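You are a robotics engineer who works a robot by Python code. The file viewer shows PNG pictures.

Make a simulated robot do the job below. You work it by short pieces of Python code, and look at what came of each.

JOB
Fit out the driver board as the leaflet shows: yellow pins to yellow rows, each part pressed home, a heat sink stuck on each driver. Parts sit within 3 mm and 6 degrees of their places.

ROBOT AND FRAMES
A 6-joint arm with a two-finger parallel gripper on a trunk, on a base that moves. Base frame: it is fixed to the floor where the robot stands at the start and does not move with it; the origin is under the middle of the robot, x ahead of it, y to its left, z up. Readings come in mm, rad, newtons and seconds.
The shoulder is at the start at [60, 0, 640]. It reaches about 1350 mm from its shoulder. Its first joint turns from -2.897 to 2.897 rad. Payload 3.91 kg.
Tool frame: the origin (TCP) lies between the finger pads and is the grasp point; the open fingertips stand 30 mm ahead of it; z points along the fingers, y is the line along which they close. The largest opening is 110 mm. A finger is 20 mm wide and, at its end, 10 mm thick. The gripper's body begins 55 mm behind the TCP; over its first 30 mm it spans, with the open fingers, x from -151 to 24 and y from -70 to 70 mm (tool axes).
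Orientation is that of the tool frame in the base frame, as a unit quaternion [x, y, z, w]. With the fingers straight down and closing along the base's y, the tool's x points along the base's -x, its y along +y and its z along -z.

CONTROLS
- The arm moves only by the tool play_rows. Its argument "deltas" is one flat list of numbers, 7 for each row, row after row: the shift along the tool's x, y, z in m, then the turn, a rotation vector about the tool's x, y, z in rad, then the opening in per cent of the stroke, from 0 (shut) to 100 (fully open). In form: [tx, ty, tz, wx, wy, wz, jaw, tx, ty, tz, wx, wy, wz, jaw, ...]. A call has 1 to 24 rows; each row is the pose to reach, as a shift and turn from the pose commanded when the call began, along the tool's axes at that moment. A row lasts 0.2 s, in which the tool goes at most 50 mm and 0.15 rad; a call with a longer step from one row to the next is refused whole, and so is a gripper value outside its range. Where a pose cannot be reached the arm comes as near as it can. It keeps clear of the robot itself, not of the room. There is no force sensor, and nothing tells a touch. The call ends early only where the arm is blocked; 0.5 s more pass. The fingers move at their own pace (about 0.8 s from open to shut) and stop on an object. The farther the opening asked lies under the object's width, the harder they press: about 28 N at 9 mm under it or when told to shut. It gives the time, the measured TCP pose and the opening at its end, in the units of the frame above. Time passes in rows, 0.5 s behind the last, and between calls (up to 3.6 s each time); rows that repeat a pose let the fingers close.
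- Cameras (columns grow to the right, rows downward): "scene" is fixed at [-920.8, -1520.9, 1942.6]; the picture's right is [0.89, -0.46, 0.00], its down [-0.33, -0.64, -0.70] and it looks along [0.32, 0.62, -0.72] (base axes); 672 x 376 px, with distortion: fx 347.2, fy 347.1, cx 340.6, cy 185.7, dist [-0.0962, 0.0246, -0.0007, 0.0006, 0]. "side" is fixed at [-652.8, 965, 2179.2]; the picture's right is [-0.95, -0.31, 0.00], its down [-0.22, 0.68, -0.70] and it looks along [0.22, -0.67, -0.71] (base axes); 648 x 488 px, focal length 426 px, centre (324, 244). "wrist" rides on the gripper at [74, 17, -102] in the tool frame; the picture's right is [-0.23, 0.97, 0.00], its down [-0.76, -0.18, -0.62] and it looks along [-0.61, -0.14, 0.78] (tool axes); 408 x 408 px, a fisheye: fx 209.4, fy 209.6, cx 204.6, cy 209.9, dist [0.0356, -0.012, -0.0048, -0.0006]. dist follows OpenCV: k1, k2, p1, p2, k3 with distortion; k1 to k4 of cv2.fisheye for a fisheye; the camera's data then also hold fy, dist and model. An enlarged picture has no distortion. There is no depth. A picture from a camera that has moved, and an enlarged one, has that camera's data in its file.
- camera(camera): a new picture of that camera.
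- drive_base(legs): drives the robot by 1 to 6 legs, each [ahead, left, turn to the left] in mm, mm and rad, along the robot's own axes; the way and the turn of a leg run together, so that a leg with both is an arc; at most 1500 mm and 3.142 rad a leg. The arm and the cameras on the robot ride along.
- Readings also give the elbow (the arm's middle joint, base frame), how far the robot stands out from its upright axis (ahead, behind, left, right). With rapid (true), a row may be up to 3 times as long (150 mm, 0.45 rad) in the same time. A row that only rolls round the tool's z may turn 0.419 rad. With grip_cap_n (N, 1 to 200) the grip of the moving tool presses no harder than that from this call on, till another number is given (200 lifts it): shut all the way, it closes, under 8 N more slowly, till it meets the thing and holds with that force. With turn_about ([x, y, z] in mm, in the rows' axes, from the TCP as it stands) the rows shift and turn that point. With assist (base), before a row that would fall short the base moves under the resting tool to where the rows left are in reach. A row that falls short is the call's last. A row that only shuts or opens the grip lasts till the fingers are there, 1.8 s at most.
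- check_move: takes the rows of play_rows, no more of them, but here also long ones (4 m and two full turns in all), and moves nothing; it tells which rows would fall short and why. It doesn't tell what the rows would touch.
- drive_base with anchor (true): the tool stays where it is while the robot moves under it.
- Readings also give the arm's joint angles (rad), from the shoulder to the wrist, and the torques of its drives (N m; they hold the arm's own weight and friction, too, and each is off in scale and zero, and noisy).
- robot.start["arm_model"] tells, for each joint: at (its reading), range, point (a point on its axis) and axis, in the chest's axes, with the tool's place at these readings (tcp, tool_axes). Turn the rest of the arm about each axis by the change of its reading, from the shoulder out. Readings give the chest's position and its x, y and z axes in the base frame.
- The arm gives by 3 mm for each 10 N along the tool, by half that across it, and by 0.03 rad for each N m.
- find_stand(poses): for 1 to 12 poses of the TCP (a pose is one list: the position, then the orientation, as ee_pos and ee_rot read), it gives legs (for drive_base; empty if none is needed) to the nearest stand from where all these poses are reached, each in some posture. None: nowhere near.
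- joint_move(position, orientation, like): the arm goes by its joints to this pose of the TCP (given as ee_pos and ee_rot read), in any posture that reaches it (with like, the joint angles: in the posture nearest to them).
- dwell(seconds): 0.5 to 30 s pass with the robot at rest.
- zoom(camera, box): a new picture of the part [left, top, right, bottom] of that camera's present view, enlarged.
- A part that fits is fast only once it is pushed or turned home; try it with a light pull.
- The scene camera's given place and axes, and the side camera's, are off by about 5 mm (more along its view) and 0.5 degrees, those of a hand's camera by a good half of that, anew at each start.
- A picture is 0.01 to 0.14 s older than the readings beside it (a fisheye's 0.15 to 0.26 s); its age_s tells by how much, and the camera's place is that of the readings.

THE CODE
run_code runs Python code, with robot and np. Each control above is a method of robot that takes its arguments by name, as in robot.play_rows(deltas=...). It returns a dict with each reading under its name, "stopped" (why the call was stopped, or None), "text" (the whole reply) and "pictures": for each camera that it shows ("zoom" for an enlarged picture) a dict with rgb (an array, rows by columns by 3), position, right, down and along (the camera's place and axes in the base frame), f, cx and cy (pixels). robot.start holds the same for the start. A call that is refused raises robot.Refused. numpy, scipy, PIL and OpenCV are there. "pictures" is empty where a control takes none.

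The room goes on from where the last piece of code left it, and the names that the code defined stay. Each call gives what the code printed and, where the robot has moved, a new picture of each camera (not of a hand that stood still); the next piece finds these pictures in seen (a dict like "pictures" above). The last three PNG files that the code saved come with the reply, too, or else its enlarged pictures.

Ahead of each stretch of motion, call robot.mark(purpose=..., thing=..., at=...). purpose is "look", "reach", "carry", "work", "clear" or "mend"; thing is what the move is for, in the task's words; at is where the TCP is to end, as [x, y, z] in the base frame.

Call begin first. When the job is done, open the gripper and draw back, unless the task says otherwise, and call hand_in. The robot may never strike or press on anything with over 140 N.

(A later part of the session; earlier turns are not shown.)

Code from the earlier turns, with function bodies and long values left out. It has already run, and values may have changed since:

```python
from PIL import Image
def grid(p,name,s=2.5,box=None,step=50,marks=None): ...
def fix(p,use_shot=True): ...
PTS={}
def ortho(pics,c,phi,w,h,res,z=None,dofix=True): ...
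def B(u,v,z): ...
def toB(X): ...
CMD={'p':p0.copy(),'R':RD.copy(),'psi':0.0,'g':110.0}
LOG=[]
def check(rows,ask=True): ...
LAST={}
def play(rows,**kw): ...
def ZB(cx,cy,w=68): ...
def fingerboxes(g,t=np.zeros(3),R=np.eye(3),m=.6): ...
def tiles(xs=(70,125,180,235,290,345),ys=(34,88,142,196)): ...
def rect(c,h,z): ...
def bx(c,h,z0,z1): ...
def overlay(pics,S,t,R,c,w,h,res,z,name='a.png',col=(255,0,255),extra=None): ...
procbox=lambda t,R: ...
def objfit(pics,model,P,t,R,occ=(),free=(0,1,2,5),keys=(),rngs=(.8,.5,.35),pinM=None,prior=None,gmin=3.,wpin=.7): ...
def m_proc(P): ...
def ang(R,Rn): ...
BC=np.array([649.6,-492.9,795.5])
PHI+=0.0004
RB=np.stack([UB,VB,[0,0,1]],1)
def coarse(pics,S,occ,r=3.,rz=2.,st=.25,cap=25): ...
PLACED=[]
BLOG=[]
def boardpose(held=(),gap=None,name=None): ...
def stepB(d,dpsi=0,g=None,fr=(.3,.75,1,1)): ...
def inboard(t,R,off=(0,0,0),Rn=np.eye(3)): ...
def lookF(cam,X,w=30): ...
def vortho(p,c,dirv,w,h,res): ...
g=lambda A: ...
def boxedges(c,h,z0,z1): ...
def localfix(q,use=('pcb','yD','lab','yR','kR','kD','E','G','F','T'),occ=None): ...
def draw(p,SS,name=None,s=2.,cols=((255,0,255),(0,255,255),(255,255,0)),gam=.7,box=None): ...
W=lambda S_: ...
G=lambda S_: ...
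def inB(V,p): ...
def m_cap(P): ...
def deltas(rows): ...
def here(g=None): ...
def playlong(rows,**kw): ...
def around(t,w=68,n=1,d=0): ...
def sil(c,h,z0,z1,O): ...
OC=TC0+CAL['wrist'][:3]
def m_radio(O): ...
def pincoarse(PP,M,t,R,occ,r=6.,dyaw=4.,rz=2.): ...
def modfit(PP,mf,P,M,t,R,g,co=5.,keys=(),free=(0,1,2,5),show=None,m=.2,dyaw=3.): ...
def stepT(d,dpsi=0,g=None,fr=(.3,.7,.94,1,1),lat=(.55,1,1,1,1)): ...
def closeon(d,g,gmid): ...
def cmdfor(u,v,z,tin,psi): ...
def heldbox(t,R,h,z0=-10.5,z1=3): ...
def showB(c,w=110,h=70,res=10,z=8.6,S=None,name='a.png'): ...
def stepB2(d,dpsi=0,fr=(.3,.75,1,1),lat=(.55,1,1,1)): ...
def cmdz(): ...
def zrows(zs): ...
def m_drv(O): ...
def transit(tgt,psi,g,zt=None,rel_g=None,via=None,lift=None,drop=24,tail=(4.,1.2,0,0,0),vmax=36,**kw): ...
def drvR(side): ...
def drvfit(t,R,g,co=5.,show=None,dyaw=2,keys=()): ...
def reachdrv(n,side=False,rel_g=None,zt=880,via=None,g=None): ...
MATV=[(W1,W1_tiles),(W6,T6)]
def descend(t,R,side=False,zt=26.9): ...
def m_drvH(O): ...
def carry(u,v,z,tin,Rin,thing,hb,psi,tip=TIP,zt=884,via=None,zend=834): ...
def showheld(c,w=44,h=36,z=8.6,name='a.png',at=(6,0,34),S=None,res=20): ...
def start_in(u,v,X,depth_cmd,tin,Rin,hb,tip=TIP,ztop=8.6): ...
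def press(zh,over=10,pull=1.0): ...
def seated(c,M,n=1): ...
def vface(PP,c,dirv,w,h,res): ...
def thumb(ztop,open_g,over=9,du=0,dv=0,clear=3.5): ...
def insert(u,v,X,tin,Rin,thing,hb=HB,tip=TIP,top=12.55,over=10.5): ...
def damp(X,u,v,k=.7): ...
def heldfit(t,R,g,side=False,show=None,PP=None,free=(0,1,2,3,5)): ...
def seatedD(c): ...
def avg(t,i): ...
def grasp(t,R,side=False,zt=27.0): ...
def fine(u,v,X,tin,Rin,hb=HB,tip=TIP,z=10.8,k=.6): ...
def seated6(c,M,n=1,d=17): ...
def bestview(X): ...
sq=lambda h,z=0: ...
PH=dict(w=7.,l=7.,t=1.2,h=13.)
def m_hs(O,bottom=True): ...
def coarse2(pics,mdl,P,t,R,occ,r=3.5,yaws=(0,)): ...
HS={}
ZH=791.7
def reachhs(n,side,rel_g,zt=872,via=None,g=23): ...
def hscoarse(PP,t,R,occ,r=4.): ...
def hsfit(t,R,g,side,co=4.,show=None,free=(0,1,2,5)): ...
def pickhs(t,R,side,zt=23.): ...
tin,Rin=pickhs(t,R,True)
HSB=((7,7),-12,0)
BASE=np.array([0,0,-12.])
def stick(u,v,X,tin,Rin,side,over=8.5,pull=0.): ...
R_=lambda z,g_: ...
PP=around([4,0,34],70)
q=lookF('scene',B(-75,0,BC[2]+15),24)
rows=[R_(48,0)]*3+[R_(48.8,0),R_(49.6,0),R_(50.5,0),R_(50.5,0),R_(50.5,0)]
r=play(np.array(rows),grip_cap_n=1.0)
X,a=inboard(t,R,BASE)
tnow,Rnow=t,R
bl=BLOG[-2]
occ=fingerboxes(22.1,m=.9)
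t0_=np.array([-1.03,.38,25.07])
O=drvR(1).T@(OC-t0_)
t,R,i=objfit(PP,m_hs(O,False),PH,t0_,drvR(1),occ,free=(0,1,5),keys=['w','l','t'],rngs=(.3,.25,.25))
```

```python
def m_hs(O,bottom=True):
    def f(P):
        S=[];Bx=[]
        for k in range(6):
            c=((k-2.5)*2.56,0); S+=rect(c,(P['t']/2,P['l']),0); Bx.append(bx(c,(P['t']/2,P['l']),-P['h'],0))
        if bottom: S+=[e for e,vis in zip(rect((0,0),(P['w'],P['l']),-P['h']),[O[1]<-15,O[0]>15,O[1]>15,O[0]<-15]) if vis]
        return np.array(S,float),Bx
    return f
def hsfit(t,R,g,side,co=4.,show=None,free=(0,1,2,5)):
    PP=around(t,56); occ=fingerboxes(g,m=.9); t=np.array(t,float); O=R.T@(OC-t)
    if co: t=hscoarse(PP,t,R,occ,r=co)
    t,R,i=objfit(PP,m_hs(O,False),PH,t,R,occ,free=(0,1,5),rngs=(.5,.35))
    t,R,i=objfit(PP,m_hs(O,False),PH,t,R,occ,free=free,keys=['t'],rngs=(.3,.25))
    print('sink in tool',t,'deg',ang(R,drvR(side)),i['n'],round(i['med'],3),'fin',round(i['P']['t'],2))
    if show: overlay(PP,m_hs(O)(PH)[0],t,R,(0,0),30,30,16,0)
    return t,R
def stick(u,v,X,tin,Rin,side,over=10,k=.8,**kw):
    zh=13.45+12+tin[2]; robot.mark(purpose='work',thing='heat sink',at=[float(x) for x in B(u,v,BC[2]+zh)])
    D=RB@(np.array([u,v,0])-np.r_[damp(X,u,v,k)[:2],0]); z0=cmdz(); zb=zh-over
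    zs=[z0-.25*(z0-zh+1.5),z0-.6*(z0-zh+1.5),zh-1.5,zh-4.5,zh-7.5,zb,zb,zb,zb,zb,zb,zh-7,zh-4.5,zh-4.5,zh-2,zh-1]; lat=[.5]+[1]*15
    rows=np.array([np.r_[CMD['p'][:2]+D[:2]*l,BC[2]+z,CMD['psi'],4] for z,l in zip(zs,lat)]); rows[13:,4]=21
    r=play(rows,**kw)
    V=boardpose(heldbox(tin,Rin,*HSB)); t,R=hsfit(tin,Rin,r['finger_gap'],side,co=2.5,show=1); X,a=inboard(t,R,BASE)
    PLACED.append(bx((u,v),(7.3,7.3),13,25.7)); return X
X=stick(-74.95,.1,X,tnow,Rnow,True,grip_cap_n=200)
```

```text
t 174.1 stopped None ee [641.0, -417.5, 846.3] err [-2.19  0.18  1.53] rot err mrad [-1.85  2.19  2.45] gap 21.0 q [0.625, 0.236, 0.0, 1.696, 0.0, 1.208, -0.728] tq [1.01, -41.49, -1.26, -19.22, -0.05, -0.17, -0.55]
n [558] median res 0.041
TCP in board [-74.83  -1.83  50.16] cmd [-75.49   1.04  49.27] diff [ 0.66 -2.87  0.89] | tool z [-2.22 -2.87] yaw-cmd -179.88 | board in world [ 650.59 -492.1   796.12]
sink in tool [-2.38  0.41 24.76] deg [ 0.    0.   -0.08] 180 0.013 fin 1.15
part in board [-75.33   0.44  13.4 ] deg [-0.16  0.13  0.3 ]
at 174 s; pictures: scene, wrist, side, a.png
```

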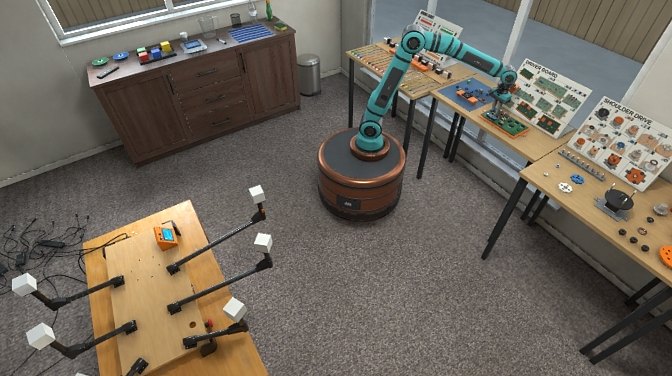

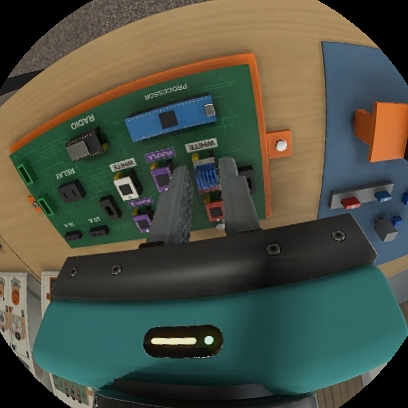

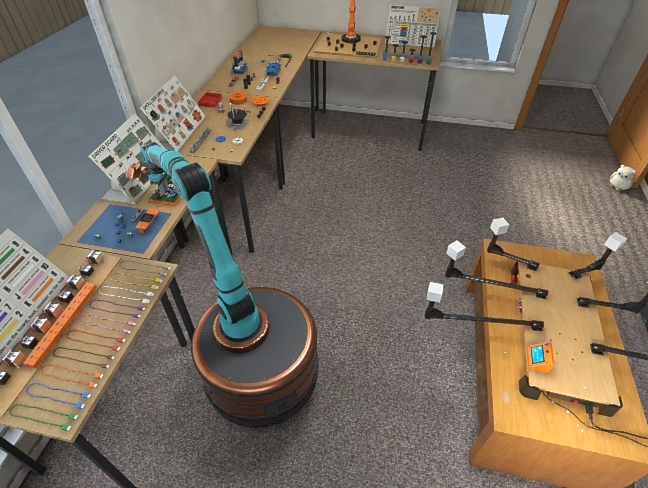

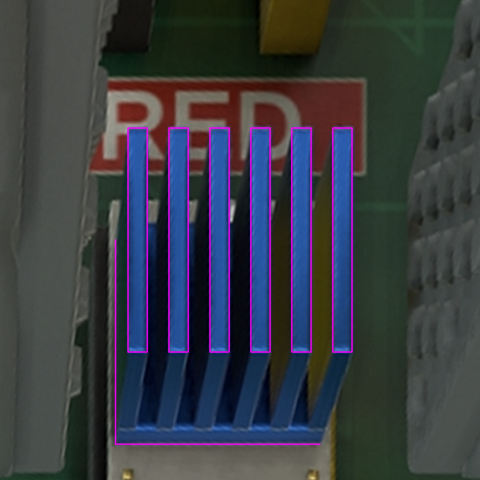

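```python
def reachhs(n,side,rel_g=None,zt=876,via=None,g=24,off=(1.5,-1.0)):
    P_=np.r_[HS[n][0][:2],ZH]+[*off,0]; ps=PHI+np.radians(HS[n][1]+(0 if side else 90))
    rows=transit(P_+[0,0,39],ps,g,zt=zt,rel_g=rel_g,via=via,tail=(4,1.2,0,0)); c=check(rows,False); assert c>8
    robot.mark(purpose='reach',thing='heat sink',at=[float(x) for x in P_+[0,0,24]])
    r=playlong(rows); return hsfit([0,0,39],drvR(side),r['finger_gap'],side,show=1)
t,R=reachhs('h5',True,via=[(B(-245,30,876),PHI-.05,24)])
def leafview(pics,x0,x1,y0,y1,res=4):
    ex=PTS['L_br']-PTS['L_bl']; ex/=np.linalg.norm(ex); ey=PTS['L_tl']-PTS['L_bl']; ey-=ex*(ey@ex); ey/=np.linalg.norm(ey)
    return overlay([fix(p) for p in pics],None,PTS['L_bl'],np.stack([ex,ey,np.cross(ex,ey)],1),((x0+x1)/2,(y0+y1)/2),x1-x0,y1-y0,res,0,None)
LT=[ZB(x,y,56) for x in(28,70,112) for y in(170,215,260,305,350)]
Image.fromarray(leafview(LT,0,260,0,190,5)).save('b.png')
```

```text
rows 17 max step 30.3 mm 0.018 rad leaflet {'body': 35, 'box': 24, 'cam': 101, 'wrist': 27}
t 177.6 stopped None ee [777.6, -226.5, 832.4] err [-3.07  0.42  1.7 ] rot err mrad [-1.24  2.77  2.82] gap 23.8 q [0.307, 0.302, 0.0, 1.63, 0.0, 1.206, -0.284] tq [2.1, -46.69, -0.63, -19.45, -0.05, -0.35, -0.53]
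sink in tool [-0.8   0.24 39.69] deg [0.   0.   0.06] 180 0.017 fin 1.12
at 178 s; pictures: scene, wrist, side, a.png, b.png
```

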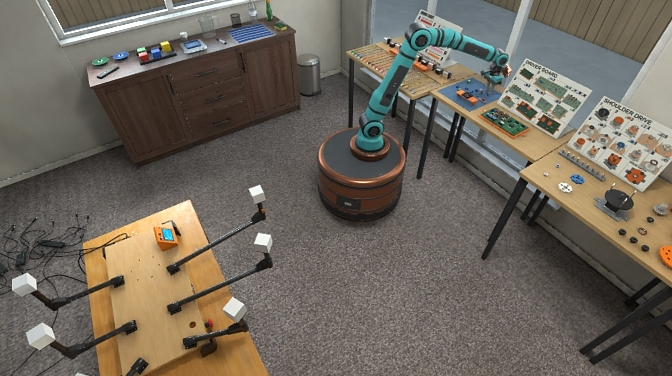

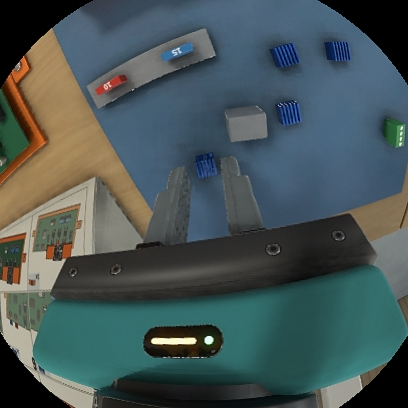

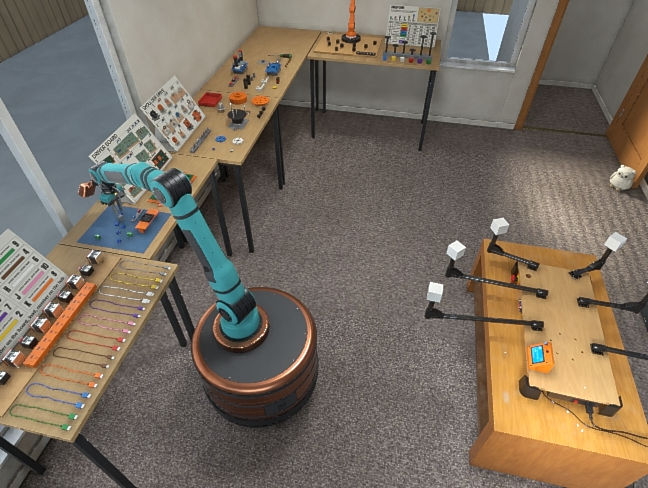

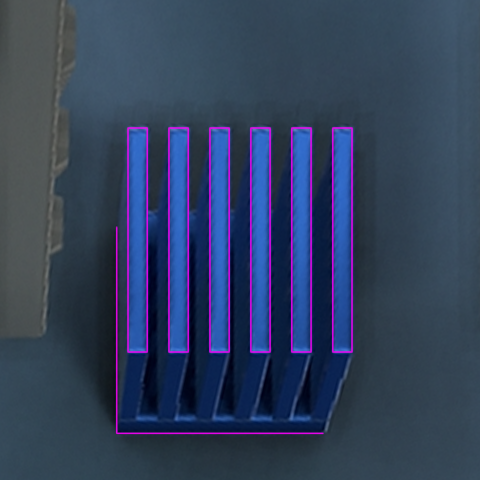

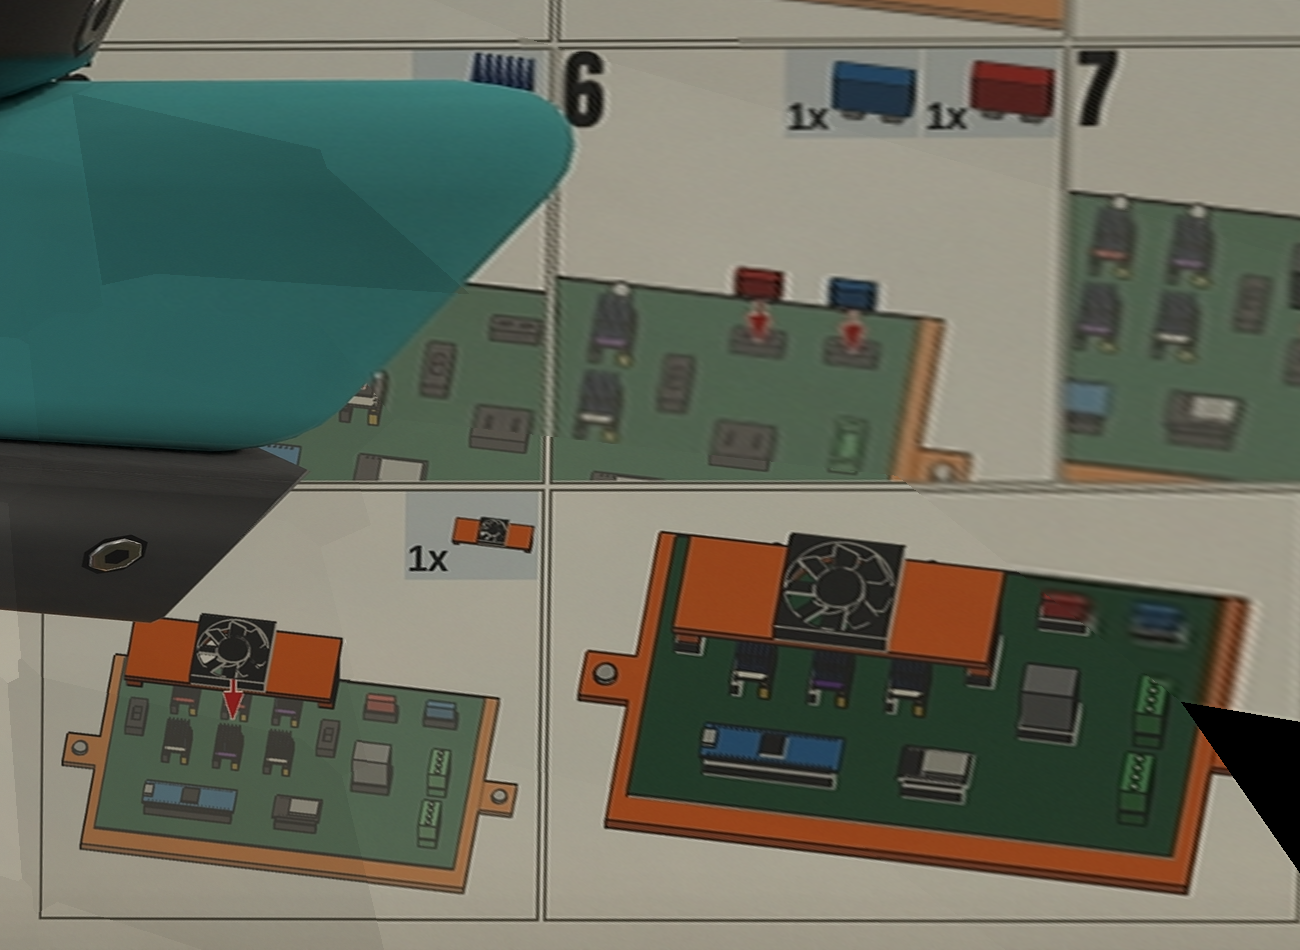

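```python
MATV.append((LAST['w'],tiles(xs=(88,142,196,250,304,374),ys=(34,88,142))))
tin,Rin=pickhs(t,R,True); assert abs(tin[1])<.5 and 20<tin[2]<25
DIFF=np.array([.6,-2.3,1.6])
X,a=carry(-41,-.4,13.5+5,tin,Rin,'heat sink',HSB,PHI+np.radians(0.),tip=BASE,zt=876,via=[(B(-240,20,876),PHI-.04,CMD['g'])],zend=843)
```

```text
t 179.9 stopped None ee [779.8, -225.9, 817.3] err [-1.47  0.85  3.29] rot err mrad [-0.35  4.42  1.6 ] gap 12.8 q [0.305, 0.314, 0.0, 1.644, 0.002, 1.183, -0.283] tq [0.89, -44.84, -1.02, -17.63, -0.07, -0.38, -0.51]
sink in tool [ 0.37 -0.08 24.38] deg [0.   0.   0.19] 132 0.027 fin 0.97
rows 19 max step 31.4 mm 0.019 rad leaflet {'body': 35, 'box': 26, 'cam': 101, 'wrist': 27}
t 183.8 stopped None ee [645.1, -450.9, 850.0] err [-2.65  0.3   1.22] rot err mrad [-3.83  0.73 -1.2 ] gap 12.8 q [0.656, 0.272, 0.0, 1.639, 0.0, 1.225, -0.754] tq [0.6, -44.65, -0.31, -18.29, -0.01, -0.13, -0.53]
n [633] median res 0.043
TCP in board [-40.34   0.43  54.91] cmd [-41.68   2.27  53.28] diff [ 1.33 -1.84  1.63] | tool z [ 1.79 -0.57] yaw-cmd 179.83 | board in world [ 650.72 -491.72  795.3 ]
part in board [-40.2    0.04  18.53] deg [-0.03 -0.1  -0.36]
at 184 s; pictures: scene, wrist, side, a.png
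```

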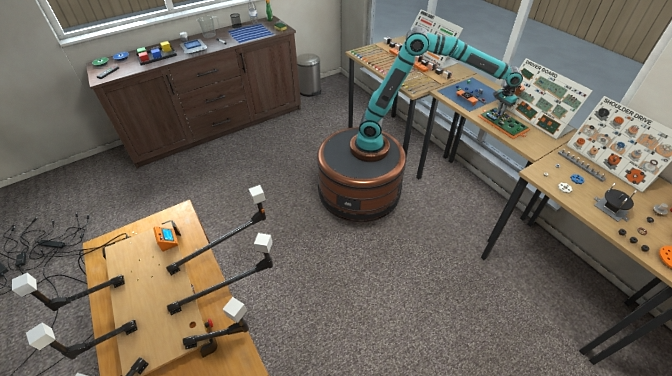

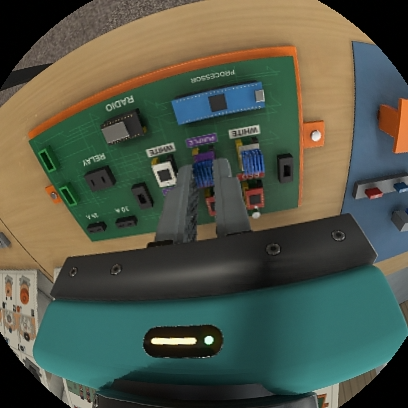

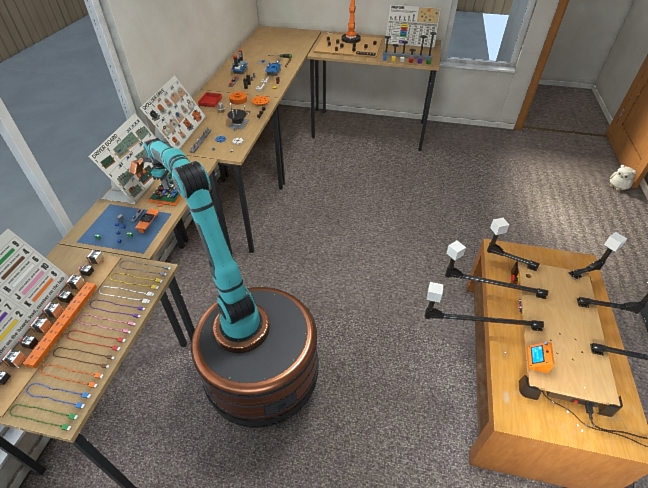

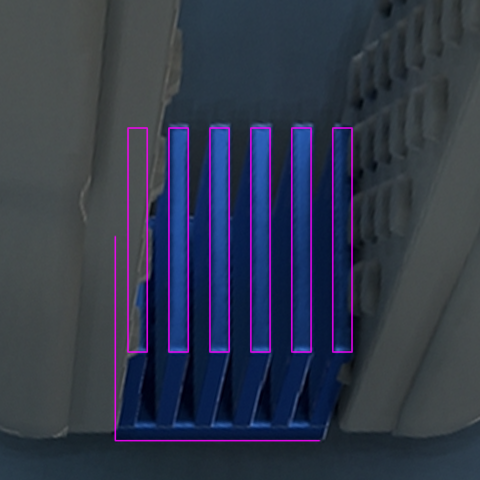

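```python
def centred(t,k=.75):
    d=t-OC; return t+k*d*(.08-t[1])/d[1]
tin=centred(tin); print(tin); X,a=inboard(tin,Rin,BASE)
X=stick(-41,-.5,X,tin,Rin,True,k=.65)
```

```text
[ 0.88  0.04 23.48]
part in board [-40.32  -0.47  19.44] deg [-0.03 -0.1  -0.36]
t 187.5 stopped None ee [646.2, -450.2, 843.5] err [-1.49  0.57  0.07] rot err mrad [ 0.46  7.06 -1.93] gap 20.7 q [0.656, 0.276, 0.0, 1.646, 0.0, 1.22, -0.752] tq [2.05, -45.06, -0.64, -18.79, -0.13, -0.25, -0.47]
n [616] median res 0.04
TCP in board [-41.65   0.09  48.13] cmd [-42.12   2.25  47.93] diff [ 0.47 -2.17  0.2 ] | tool z [-1.96 -4.74] yaw-cmd 179.85 | board in world [ 649.01 -491.95  794.82]
sink in tool [ 0.86 -0.18 22.71] deg [ 0.    0.   -0.11] 180 0.023 fin 1.11
part in board [-41.54  -0.93  13.42] deg [-0.27  0.11 -0.05]
at 188 s; pictures: scene, wrist, side, a.png
```

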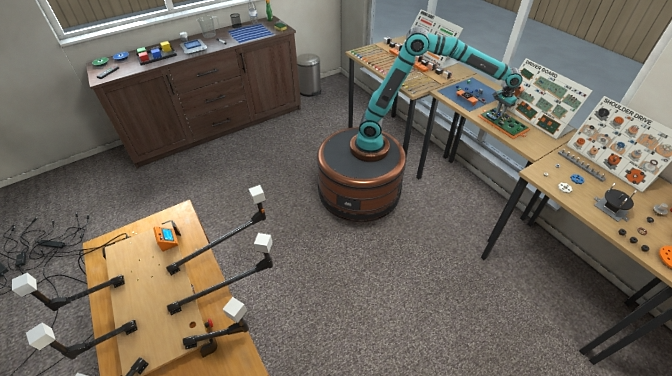

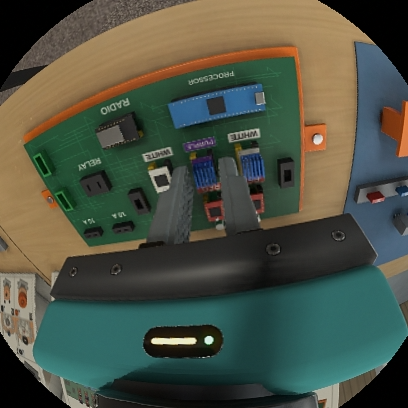

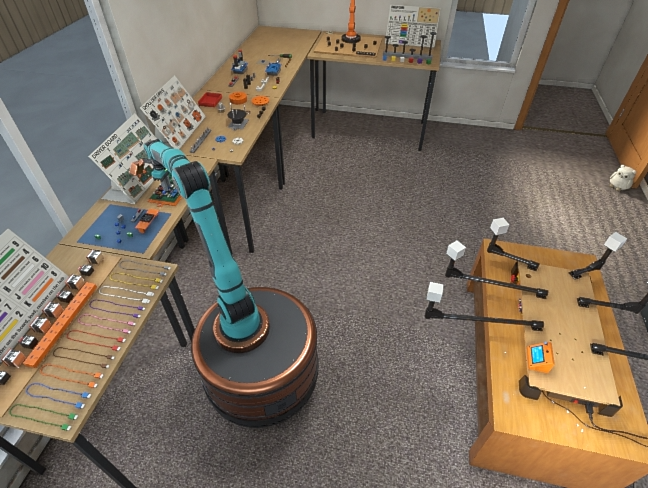

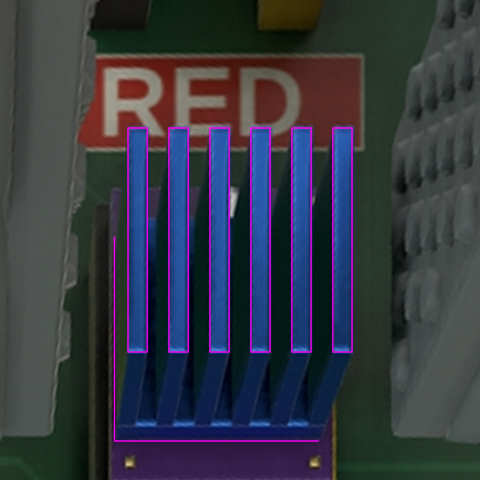

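```python
t,R=reachhs('h3',True,via=[(B(-215,35,876),PHI+.06,24)])
assert np.abs(t[:2]).max()<3.5 and 36<t[2]<42 and abs(ang(R,drvR(1))[2])<3
MATV.append((LAST['w'],tiles(xs=(88,142,196,250,304),ys=(34,88,142,196))))
tin,Rin=pickhs(t,R,True); tin=centred(tin); assert abs(tin[1])<.5 and 20<tin[2]<25.5
X,a=carry(-7,0,13.5+5,tin,Rin,'heat sink',HSB,PHI+np.radians(0.),tip=BASE,zt=880,via=[(B(-215,25,880),PHI+.04,CMD['g'])],zend=843)
```

```text
rows 17 max step 32.4 mm 0.011 rad leaflet {'body': 100, 'box': 22, 'cam': 164, 'wrist': 99}
t 191.1 stopped None ee [708.3, -155.5, 833.4] err [-2.56  0.89  2.7 ] rot err mrad [ 2.13  1.6  -3.34] gap 23.9 q [0.237, 0.166, 0.0, 1.815, 0.003, 1.159, -0.438] tq [0.97, -37.34, -1.0, -18.31, -0.12, -0.24, -0.47]
sink in tool [ 0.28  0.7  41.15] deg [ 0.    0.   -0.31] 180 0.016 fin 1.12
t 193.3 stopped None ee [709.1, -155.4, 813.1] err [-1.44  0.52  0.55] rot err mrad [ 1.22 -1.63 -4.73] gap 13.1 q [0.236, 0.175, 0.0, 1.84, 0.003, 1.121, -0.436] tq [1.96, -38.73, -1.14, -18.37, -0.22, -0.25, -0.57]
sink in tool [ 0.15  0.07 21.11] deg [0.   0.   0.03] 126 0.012 fin 1.17
rows 20 max step 31.3 mm 0.015 rad leaflet {'body': 97, 'box': 24, 'cam': 163, 'wrist': 105}
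t 197.4 stopped None ee [649.4, -485.7, 847.6] err [-1.91 -0.53  2.13] rot err mrad [ 1.58  1.95 -1.78] gap 13.1 q [0.691, 0.314, 0.0, 1.587, 0.003, 1.241, -0.792] tq [0.22, -46.77, -0.97, -18.52, 0.04, -0.2, -0.52]
n [601] median res 0.05
TCP in board [-6.17 -0.38 50.87] cmd [-7.52  2.47 49.97] diff [ 1.35 -2.85  0.9 ] | tool z [-4.97 -2.74] yaw-cmd 179.94 | board in world [ 651.23 -492.27  794.73]
part in board [-6.41 -0.64 17.8 ] deg [-0.16  0.28 -0.08]
at 197 s; pictures: scene, wrist, side, a.png
```

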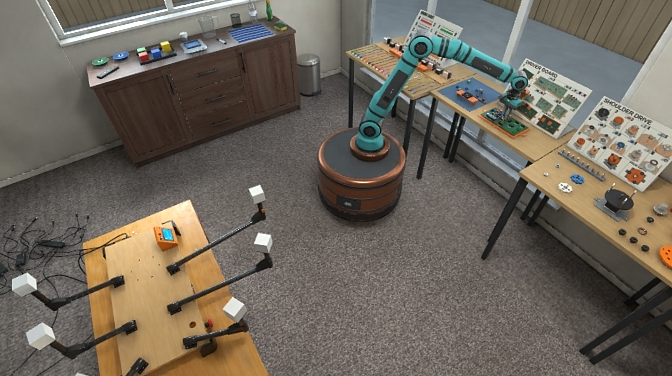

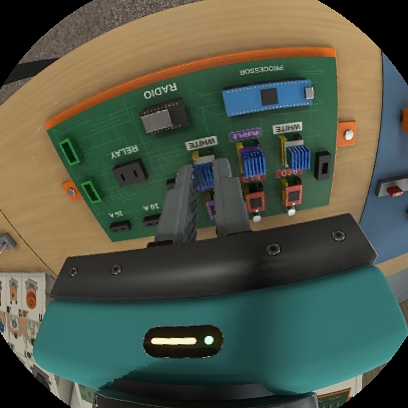

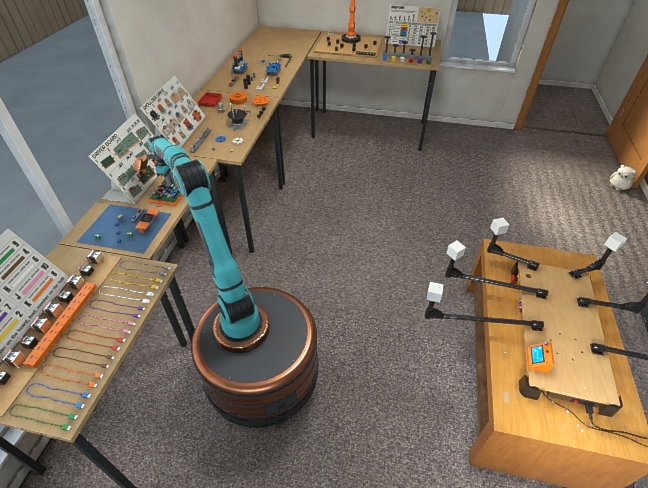

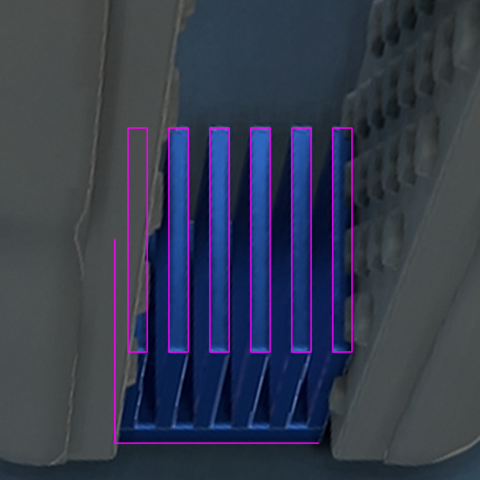

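```python
X=stick(-7,0,X,tin,Rin,True,k=.65); print(X)
```

```text
t 201.2 stopped None ee [650.3, -483.2, 841.5] err [-1.39  1.55  0.48] rot err mrad [-5.74  6.53 -0.99] gap 20.9 q [0.686, 0.316, 0.0, 1.593, -0.003, 1.232, -0.784] tq [0.86, -46.77, -0.79, -18.67, -0.14, -0.08, -0.53]
n [610] median res 0.05
TCP in board [-7.78  1.21 45.86] cmd [-7.91  2.88 45.52] diff [ 0.12 -1.68  0.34] | tool z [ 0.86 -7.33] yaw-cmd 179.96 | board in world [ 650.62 -491.97  795.39]
sink in tool [ 0.57 -0.21 20.58] deg [0.   0.   0.17] 180 0.011 fin 1.03
part in board [-7.54  0.39 13.28] deg [-0.42 -0.05 -0.21]
[-7.54  0.39 13.28]
at 201 s; pictures: scene, wrist, side, a.png
```

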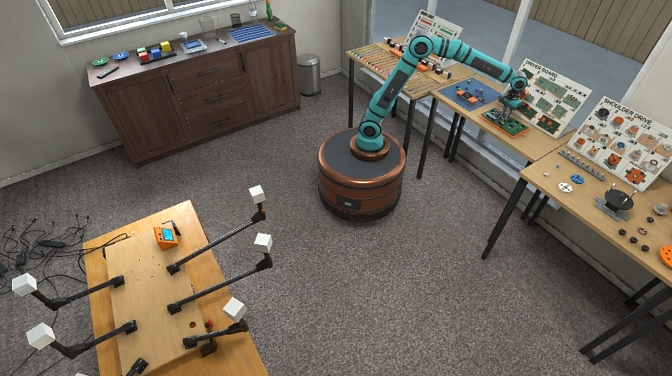

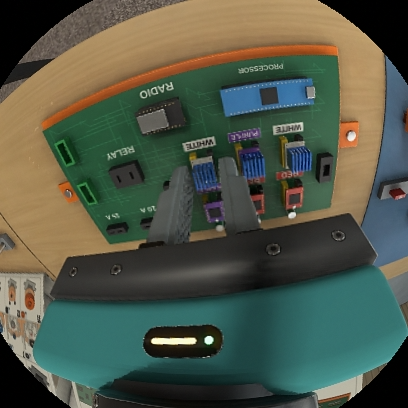

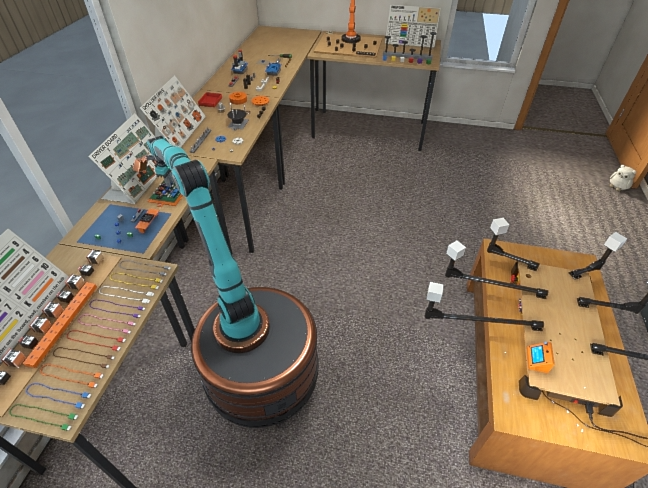

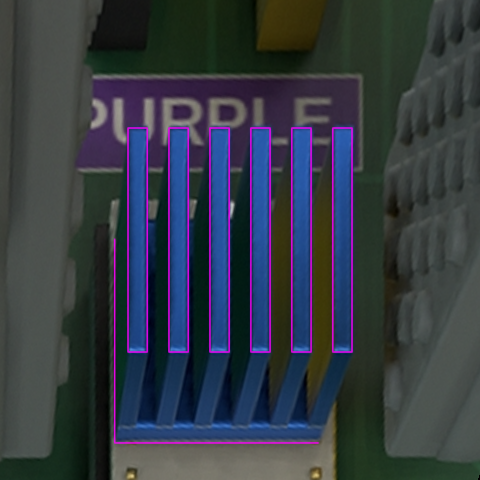

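```python
for n in HS: print(n,toB(HS[n][0]))
im=ortho(bestview(B(-300,110,790))[0],B(-310,90,790),PHI,300,260,4)
Image.fromarray(im).save('a.png'); print(len(MATV))
```

```text
h1 [-421.46   60.87  794.68]
h2 [-372.08   94.7   794.37]
h3 [-329.96   92.76  794.15]
h4 [-322.95  133.08  793.9 ]
h5 [-252.9   155.28  793.93]
h6 [-218.69  118.97  793.73]
10
at 201 s; pictures: a.png
```

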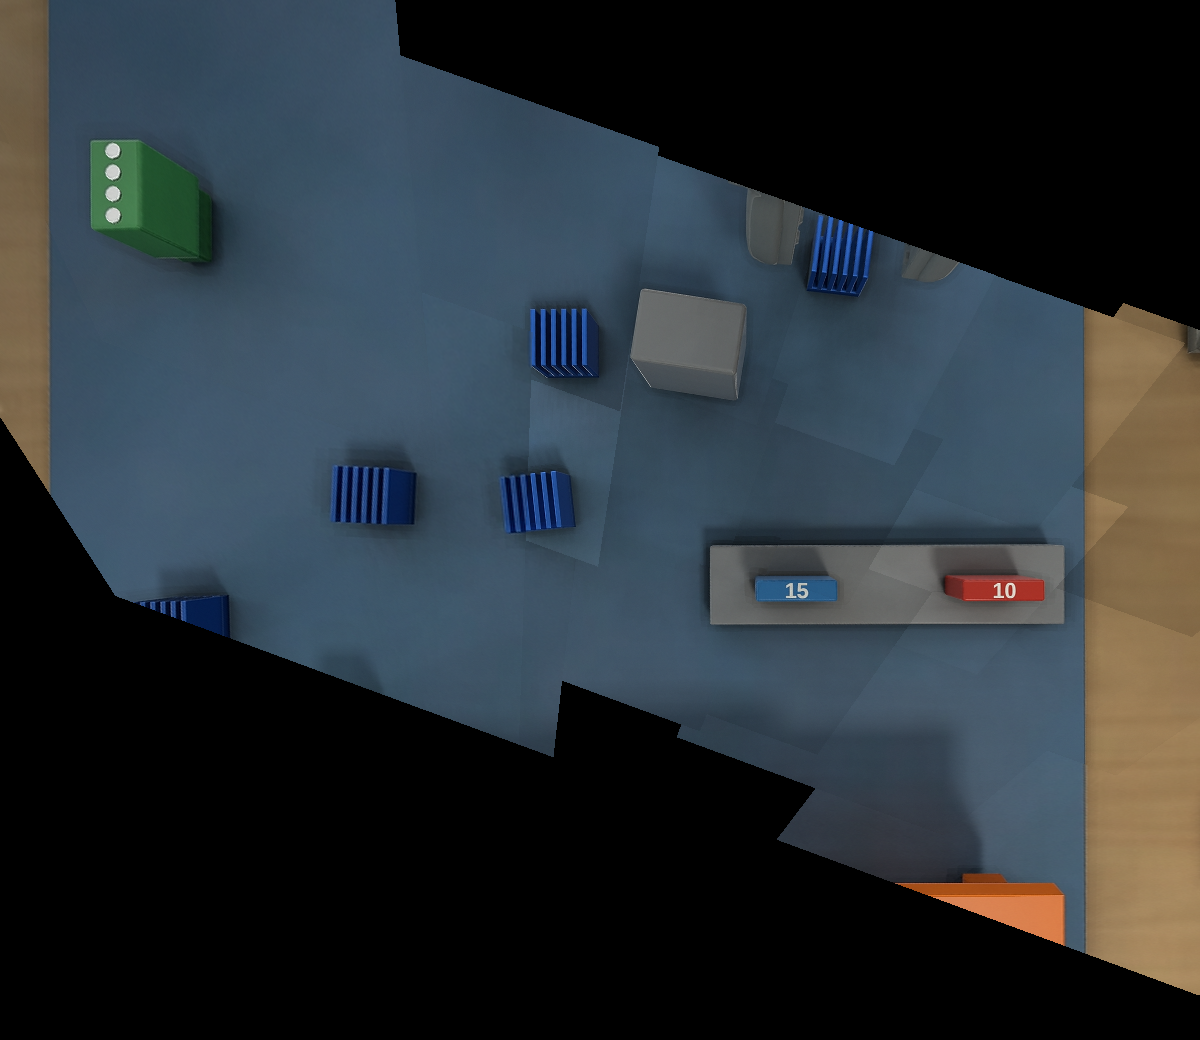

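```python
PP=seatedD((-41,40))
n='h4'; P_=np.r_[HS[n][0][:2],ZH]+[1.5,-1.0,0]; ps=PHI+np.radians(HS[n][1]+90)
for via in (None,[(B(-170,50,878),PHI+np.radians(55),24)]):
    rows=transit(P_+[0,0,39],ps,24,zt=876,via=via,tail=(4,1.2,0,0)); check(rows,True)
print(np.round(np.c_[[toB(r[:3]) for r in rows],np.degrees(rows[:,3]-PHI),rows[:,4]],1))
```

```text
(-41, 40) 8 0.034 part in board [-41.22  40.67  11.49] deg [ 0.   -0.   -0.23]
rows 22 max step 23.6 mm 0.109 rad leaflet {'body': 57, 'box': 9, 'cam': 64, 'wrist': 82}
every row is in reach
rows 22 max step 31.0 mm 0.110 rad leaflet {'body': 62, 'box': 25, 'cam': 64, 'wrist': 84}
every row is in reach
[[  -7.9    2.9  847.4    0.    21. ]
 [  -8.9    3.2  865.1    0.3   21. ]
 [ -22.7    7.2  876.2    5.    21.3]
 [ -40.8   12.4  876.4   11.2   21.6]
 [ -59.3   17.8  876.6   17.4   22. ]
 [ -77.8   23.2  876.9   23.7   22.3]
 [ -96.4   28.6  877.1   30.    22.6]
 [-114.9   34.   877.3   36.3   23. ]
 [-133.4   39.4  877.5   42.6   23.3]
 [-152.9   45.9  877.7   48.9   23.6]
 [-174.7   54.9  877.7   55.2   23.8]
 [-198.7   66.5  877.6   61.4   24. ]
 [-224.9   80.6  877.3   67.7   24. ]
 [-252.    95.7  876.9   74.    24. ]
 [-279.2  110.7  876.6   80.3   24. ]
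 [-305.5  125.4  875.1   86.4   24. ]
 [-320.7  133.9  857.6   89.9   24. ]
 [-321.8  134.5  840.5   90.2   24. ]
 [-321.8  134.5  834.7   90.2   24. ]
 [-321.8  134.5  831.9   90.2   24. ]
 [-321.8  134.5  830.7   90.2   24. ]
 [-321.8  134.5  830.7   90.2   24. ]]
at 201 s; pictures: scene, wrist, side, 1237_zoom.png
```

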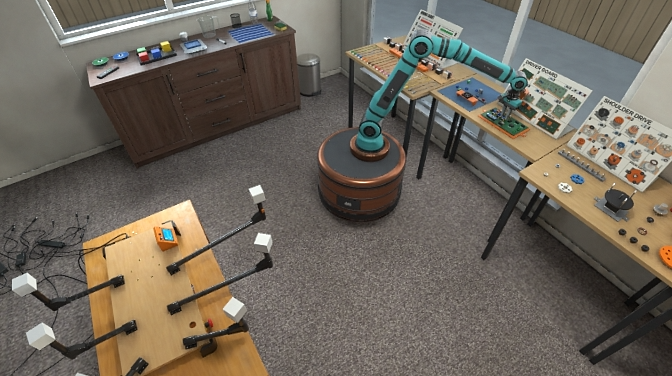

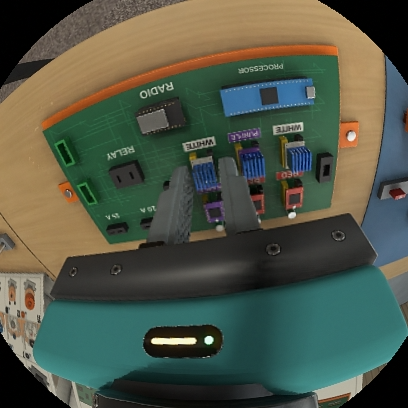

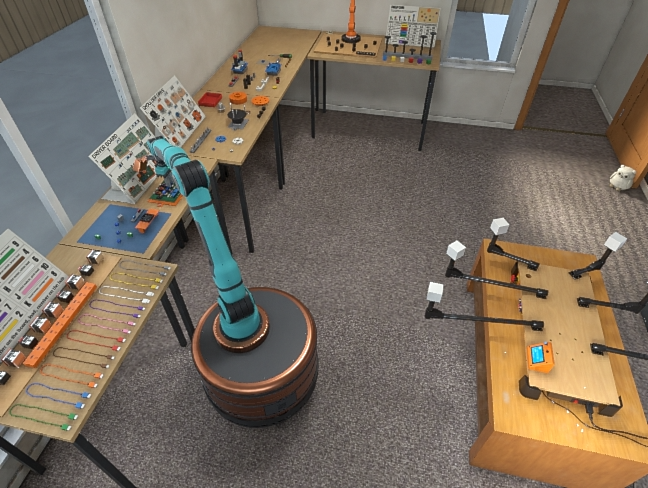

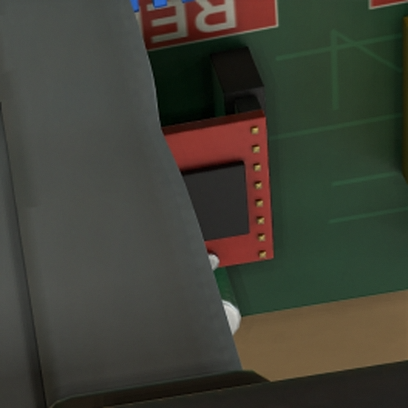

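```python
t,R=reachhs('h4',False,via=[(B(-170,50,878),PHI+np.radians(55),24)])
```

```text
rows 22 max step 31.0 mm 0.110 rad leaflet {'body': 62, 'box': 25, 'cam': 64, 'wrist': 84}
t 205.6 stopped None ee [748.8, -157.5, 832.0] err [-2.87  1.89  1.3 ] rot err mrad [-2.28 -1.05  1.41] gap 23.7 q [0.225, 0.229, 0.0, 1.731, -0.002, 1.178, -1.899] tq [1.72, -42.07, -1.63, -18.95, 0.13, -0.14, -0.42]
sink in tool [ 0.29 -0.44 39.48] deg [0.   0.   0.09] 180 0.004 fin 1.21
at 206 s; pictures: scene, wrist, side, a.png
```

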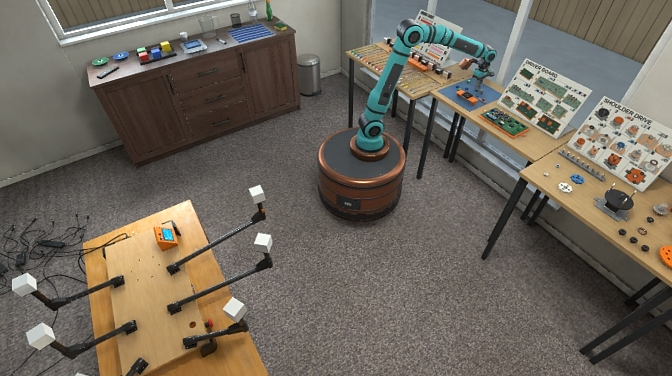

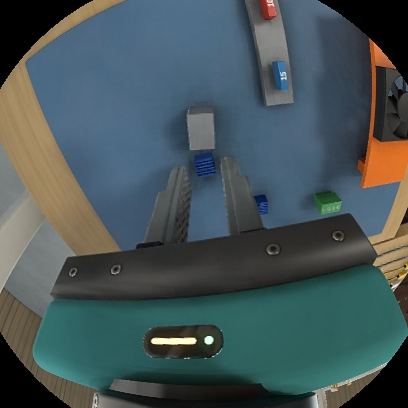

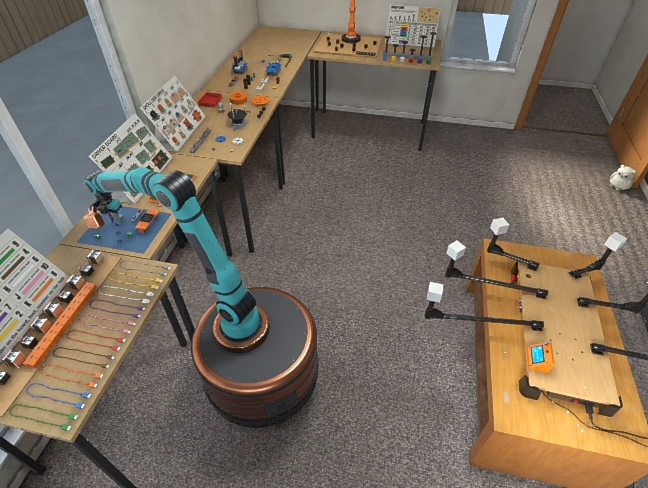

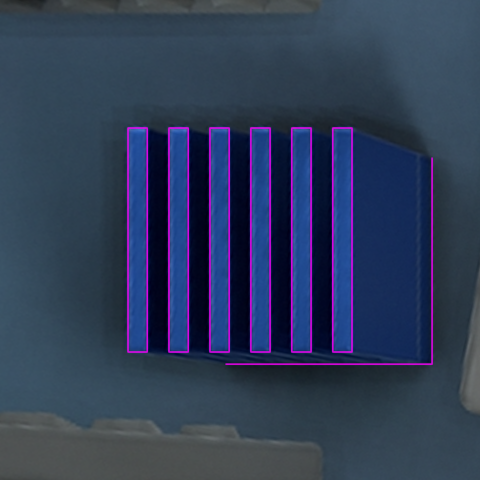

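```python
def alltiles(): return tiles(xs=(42,96,150,204,258,312,366),ys=(34,88,142,196))
MATV.append((LAST['w'],alltiles())); print(len(MATV))
tin,Rin=pickhs(t,R,False); tin=centred(tin); print(tin)
```

```text
11
t 207.6 stopped None ee [750.4, -159.0, 816.7] err [-1.62  0.58  2.48] rot err mrad [1.55 2.34 2.23] gap 12.8 q [0.227, 0.241, 0.0, 1.749, 0.0, 1.154, -1.901] tq [1.21, -42.03, -1.11, -18.73, -0.15, 0.0, -0.5]
sink in tool [-0.11  1.63 21.34] deg [ 0.    0.   -0.11] 130 0.005 fin 1.19
[-5.76  0.47 31.09]
at 208 s; pictures: scene, wrist, side, a.png
```

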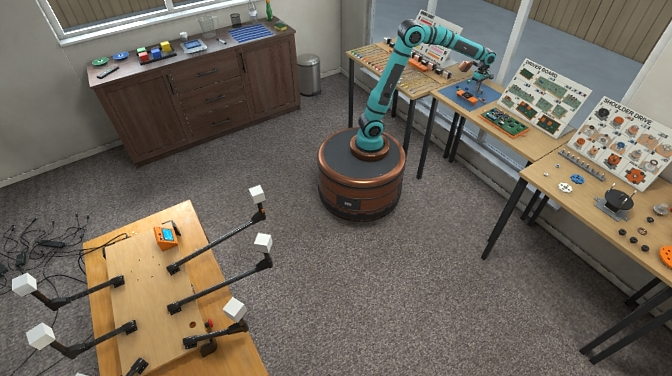

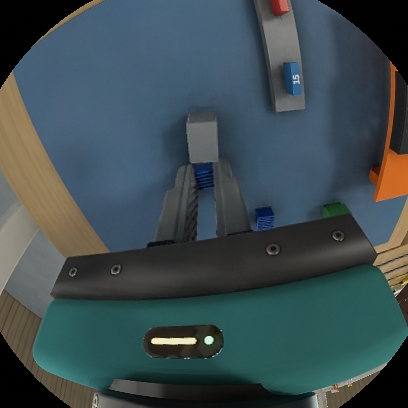

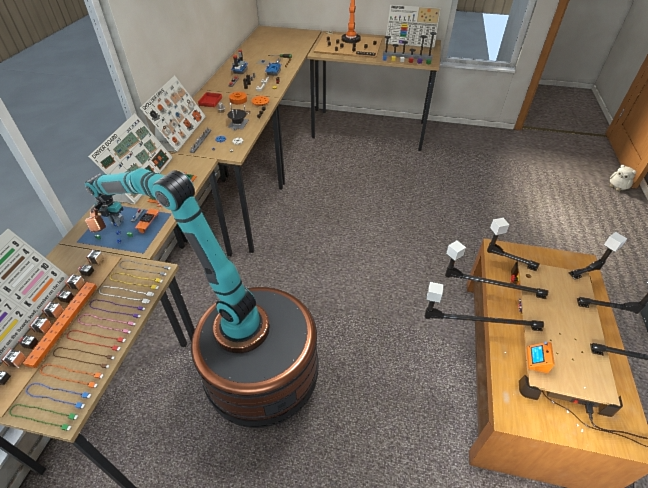

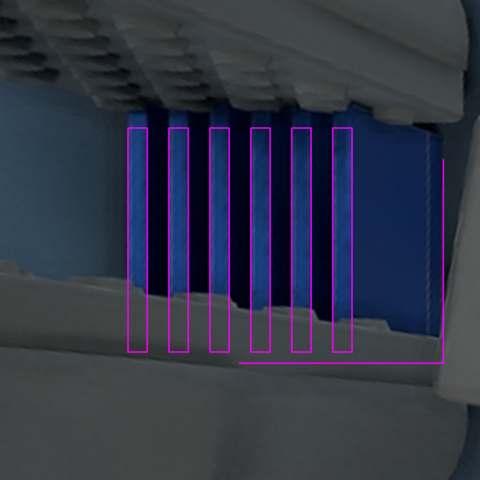

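```python
def hsend(t,R,g,show=1):
    PP=around(t,56); occ=fingerboxes(g,m=.9); t=np.array([t[0],.08,t[2]]); O=R.T@(OC-t)
    def mm(P):
        S,Bx=m_hs(O,False)(P); S=S[np.abs(S[:,0,1]-S[:,1,1])>5]
        return np.vstack([S,[[[7,-7,-12],[7,7,-12]]]]) if P.get('b') else S,Bx
    t,R,i=objfit(PP,mm,PH,t,R,occ,free=(0,5),rngs=(.5,.35))
    for fr in((0,2,5),):
        t,R,i=objfit(PP,mm,PH,t,R,occ,free=fr,keys=['t'],rngs=(.3,.25))
    print('sink in tool',t,'deg',ang(R,drvR(False)),i['n'],round(i['med'],3),'fin',round(i['P']['t'],2),i['sd'])
    if show: overlay(PP,m_hs(O)(PH)[0],t,R,(0,0),30,30,16,0)
    return t,R
tin,Rin=hsend([-.11,0,21.34],Rin,12.8)
print([ (np.round(l['cmd'][2],1),l['ee'][2],np.round(l['t'][2],1)) for l in LOG[-12:]])
```

```text
sink in tool [-0.13  0.08 21.38] deg [ 0.    0.   -0.11] 144 0.004 fin 1.19 [0.07 0.12 0.   0.01]
[(np.float64(846.0), np.float64(847.1), np.float64(846.2)), (np.float64(844.8), np.float64(846.3), np.float64(846.0)), (np.float64(830.7), np.float64(832.4), np.float64(831.5)), (np.float64(814.0), np.float64(817.3), np.float64(817.4)), (np.float64(848.8), np.float64(850.0), np.float64(850.1)), (np.float64(843.4), np.float64(843.5), np.float64(842.9)), (np.float64(830.7), np.float64(833.4), np.float64(832.2)), (np.float64(812.6), np.float64(813.1), np.float64(813.2)), (np.float64(845.5), np.float64(847.6), np.float64(845.6)), (np.float64(841.0), np.float64(841.5), np.float64(841.2)), (np.float64(830.7), np.float64(832.0), np.float64(832.6)), (np.float64(814.2), np.float64(816.7), np.float64(814.5))]
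at 208 s; pictures: a.png
```

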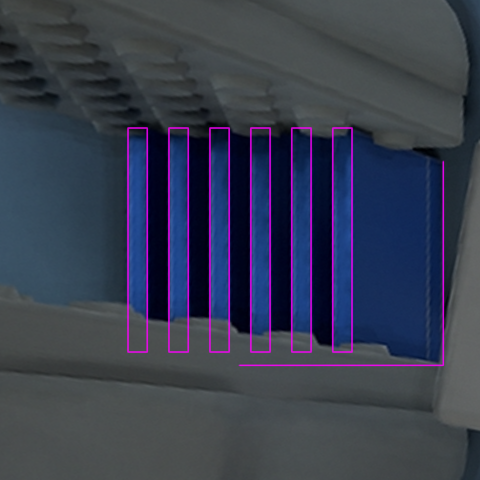

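```python
DIFF=np.array([0.1,-2.15,1.7])
X,a=carry(-75,39.9,18.5,tin,Rin,'heat sink',HSB,PHI+np.radians(90.2),tip=BASE,zt=880,zend=843)
showheld((-75,40),44,40,13.45,at=(4,0,34))
```

```text
rows 18 max step 29.9 mm 0.000 rad leaflet {'body': 57, 'box': 76, 'cam': 64, 'wrist': 75}
t 211.2 stopped None ee [682.1, -414.0, 847.3] err [-2.03  0.13  1.62] rot err mrad [-0.19  1.91  1.17] gap 12.8 q [0.588, 0.288, 0.0, 1.623, -0.002, 1.232, -2.262] tq [0.56, -46.09, -1.4, -19.42, -0.11, 0.26, -0.5]
n [409] median res 0.032
TCP in board [-74.33  39.52  52.34] cmd [-74.97  42.13  50.18] diff [ 0.64 -2.61  2.16] | tool z [ 1.27 -4.06] yaw-cmd 179.99 | board in world [ 650.32 -492.61  794.5 ]
part in board [-74.41  39.3   18.96] deg [-0.23 -0.07  0.3 ]
at 211 s; pictures: scene, wrist, side, a.png
```

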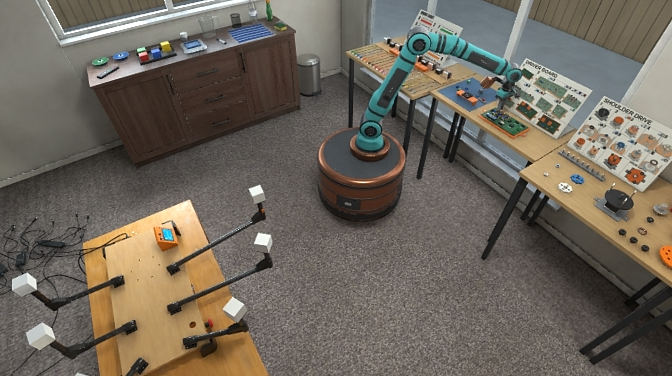

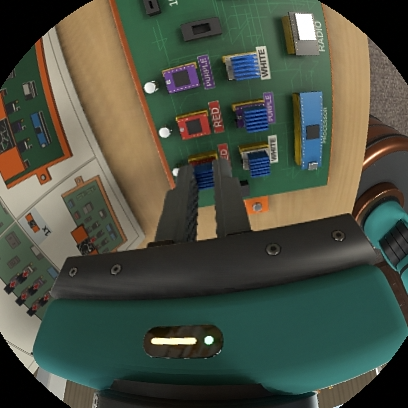

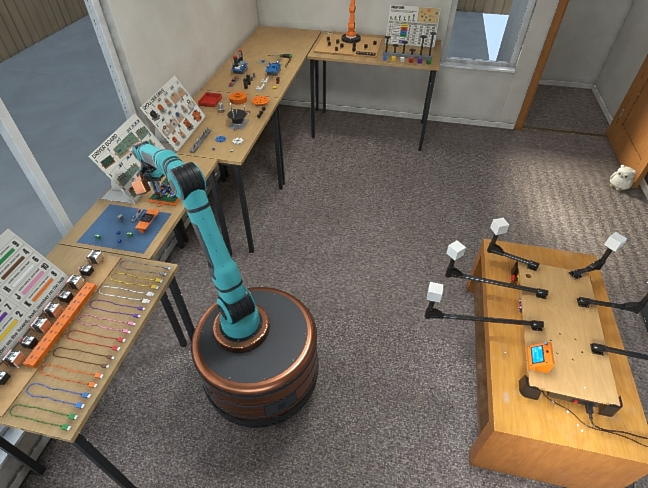

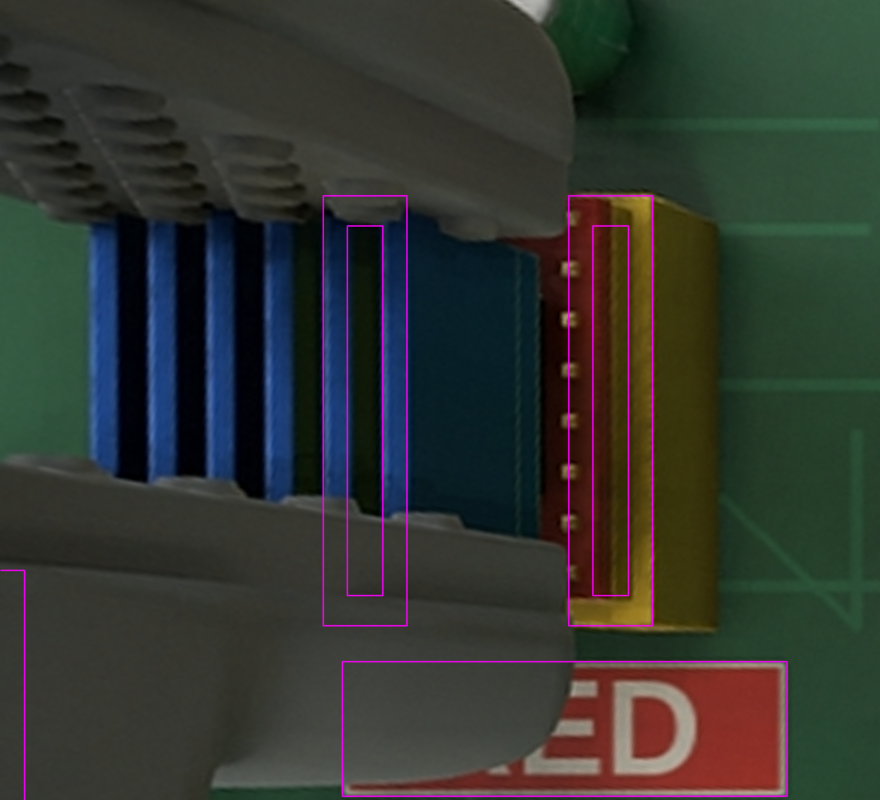

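```python
X=stick(-75,39.9,X,tin,Rin,False,k=.7)
seated6()
```

```text
t 214.9 stopped None ee [684.1, -412.5, 842.6] err [-0.4   1.19  1.27] rot err mrad [ 1.41 -0.53  1.7 ] gap 21.0 q [0.586, 0.29, 0.0, 1.628, 0.002, 1.22, -2.262] tq [0.21, -44.43, -1.19, -18.81, 0.07, 0.04, -0.62]
n [403] median res 0.031
TCP in board [-75.32  41.24  46.64] cmd [-75.38  42.55  45.83] diff [ 0.06 -1.3   0.81] | tool z [-0.22 -0.61] yaw-cmd 179.97 | board in world [ 650.23 -492.15  793.88]
sink in tool [ 0.67  1.24 21.21] deg [0.   0.   0.02] 180 0.004 fin 1.2
part in board [-74.66  39.99  13.43] deg [-0.04  0.01  0.15]
Traceback (most recent call last):
  File "code112", line 2, in <module>
    seated6()
    ~~~~~~~^^
TypeError: seated6() missing 2 required positional arguments: 'c' and 'M'
at 215 s; pictures: scene, wrist, side, a.png
```

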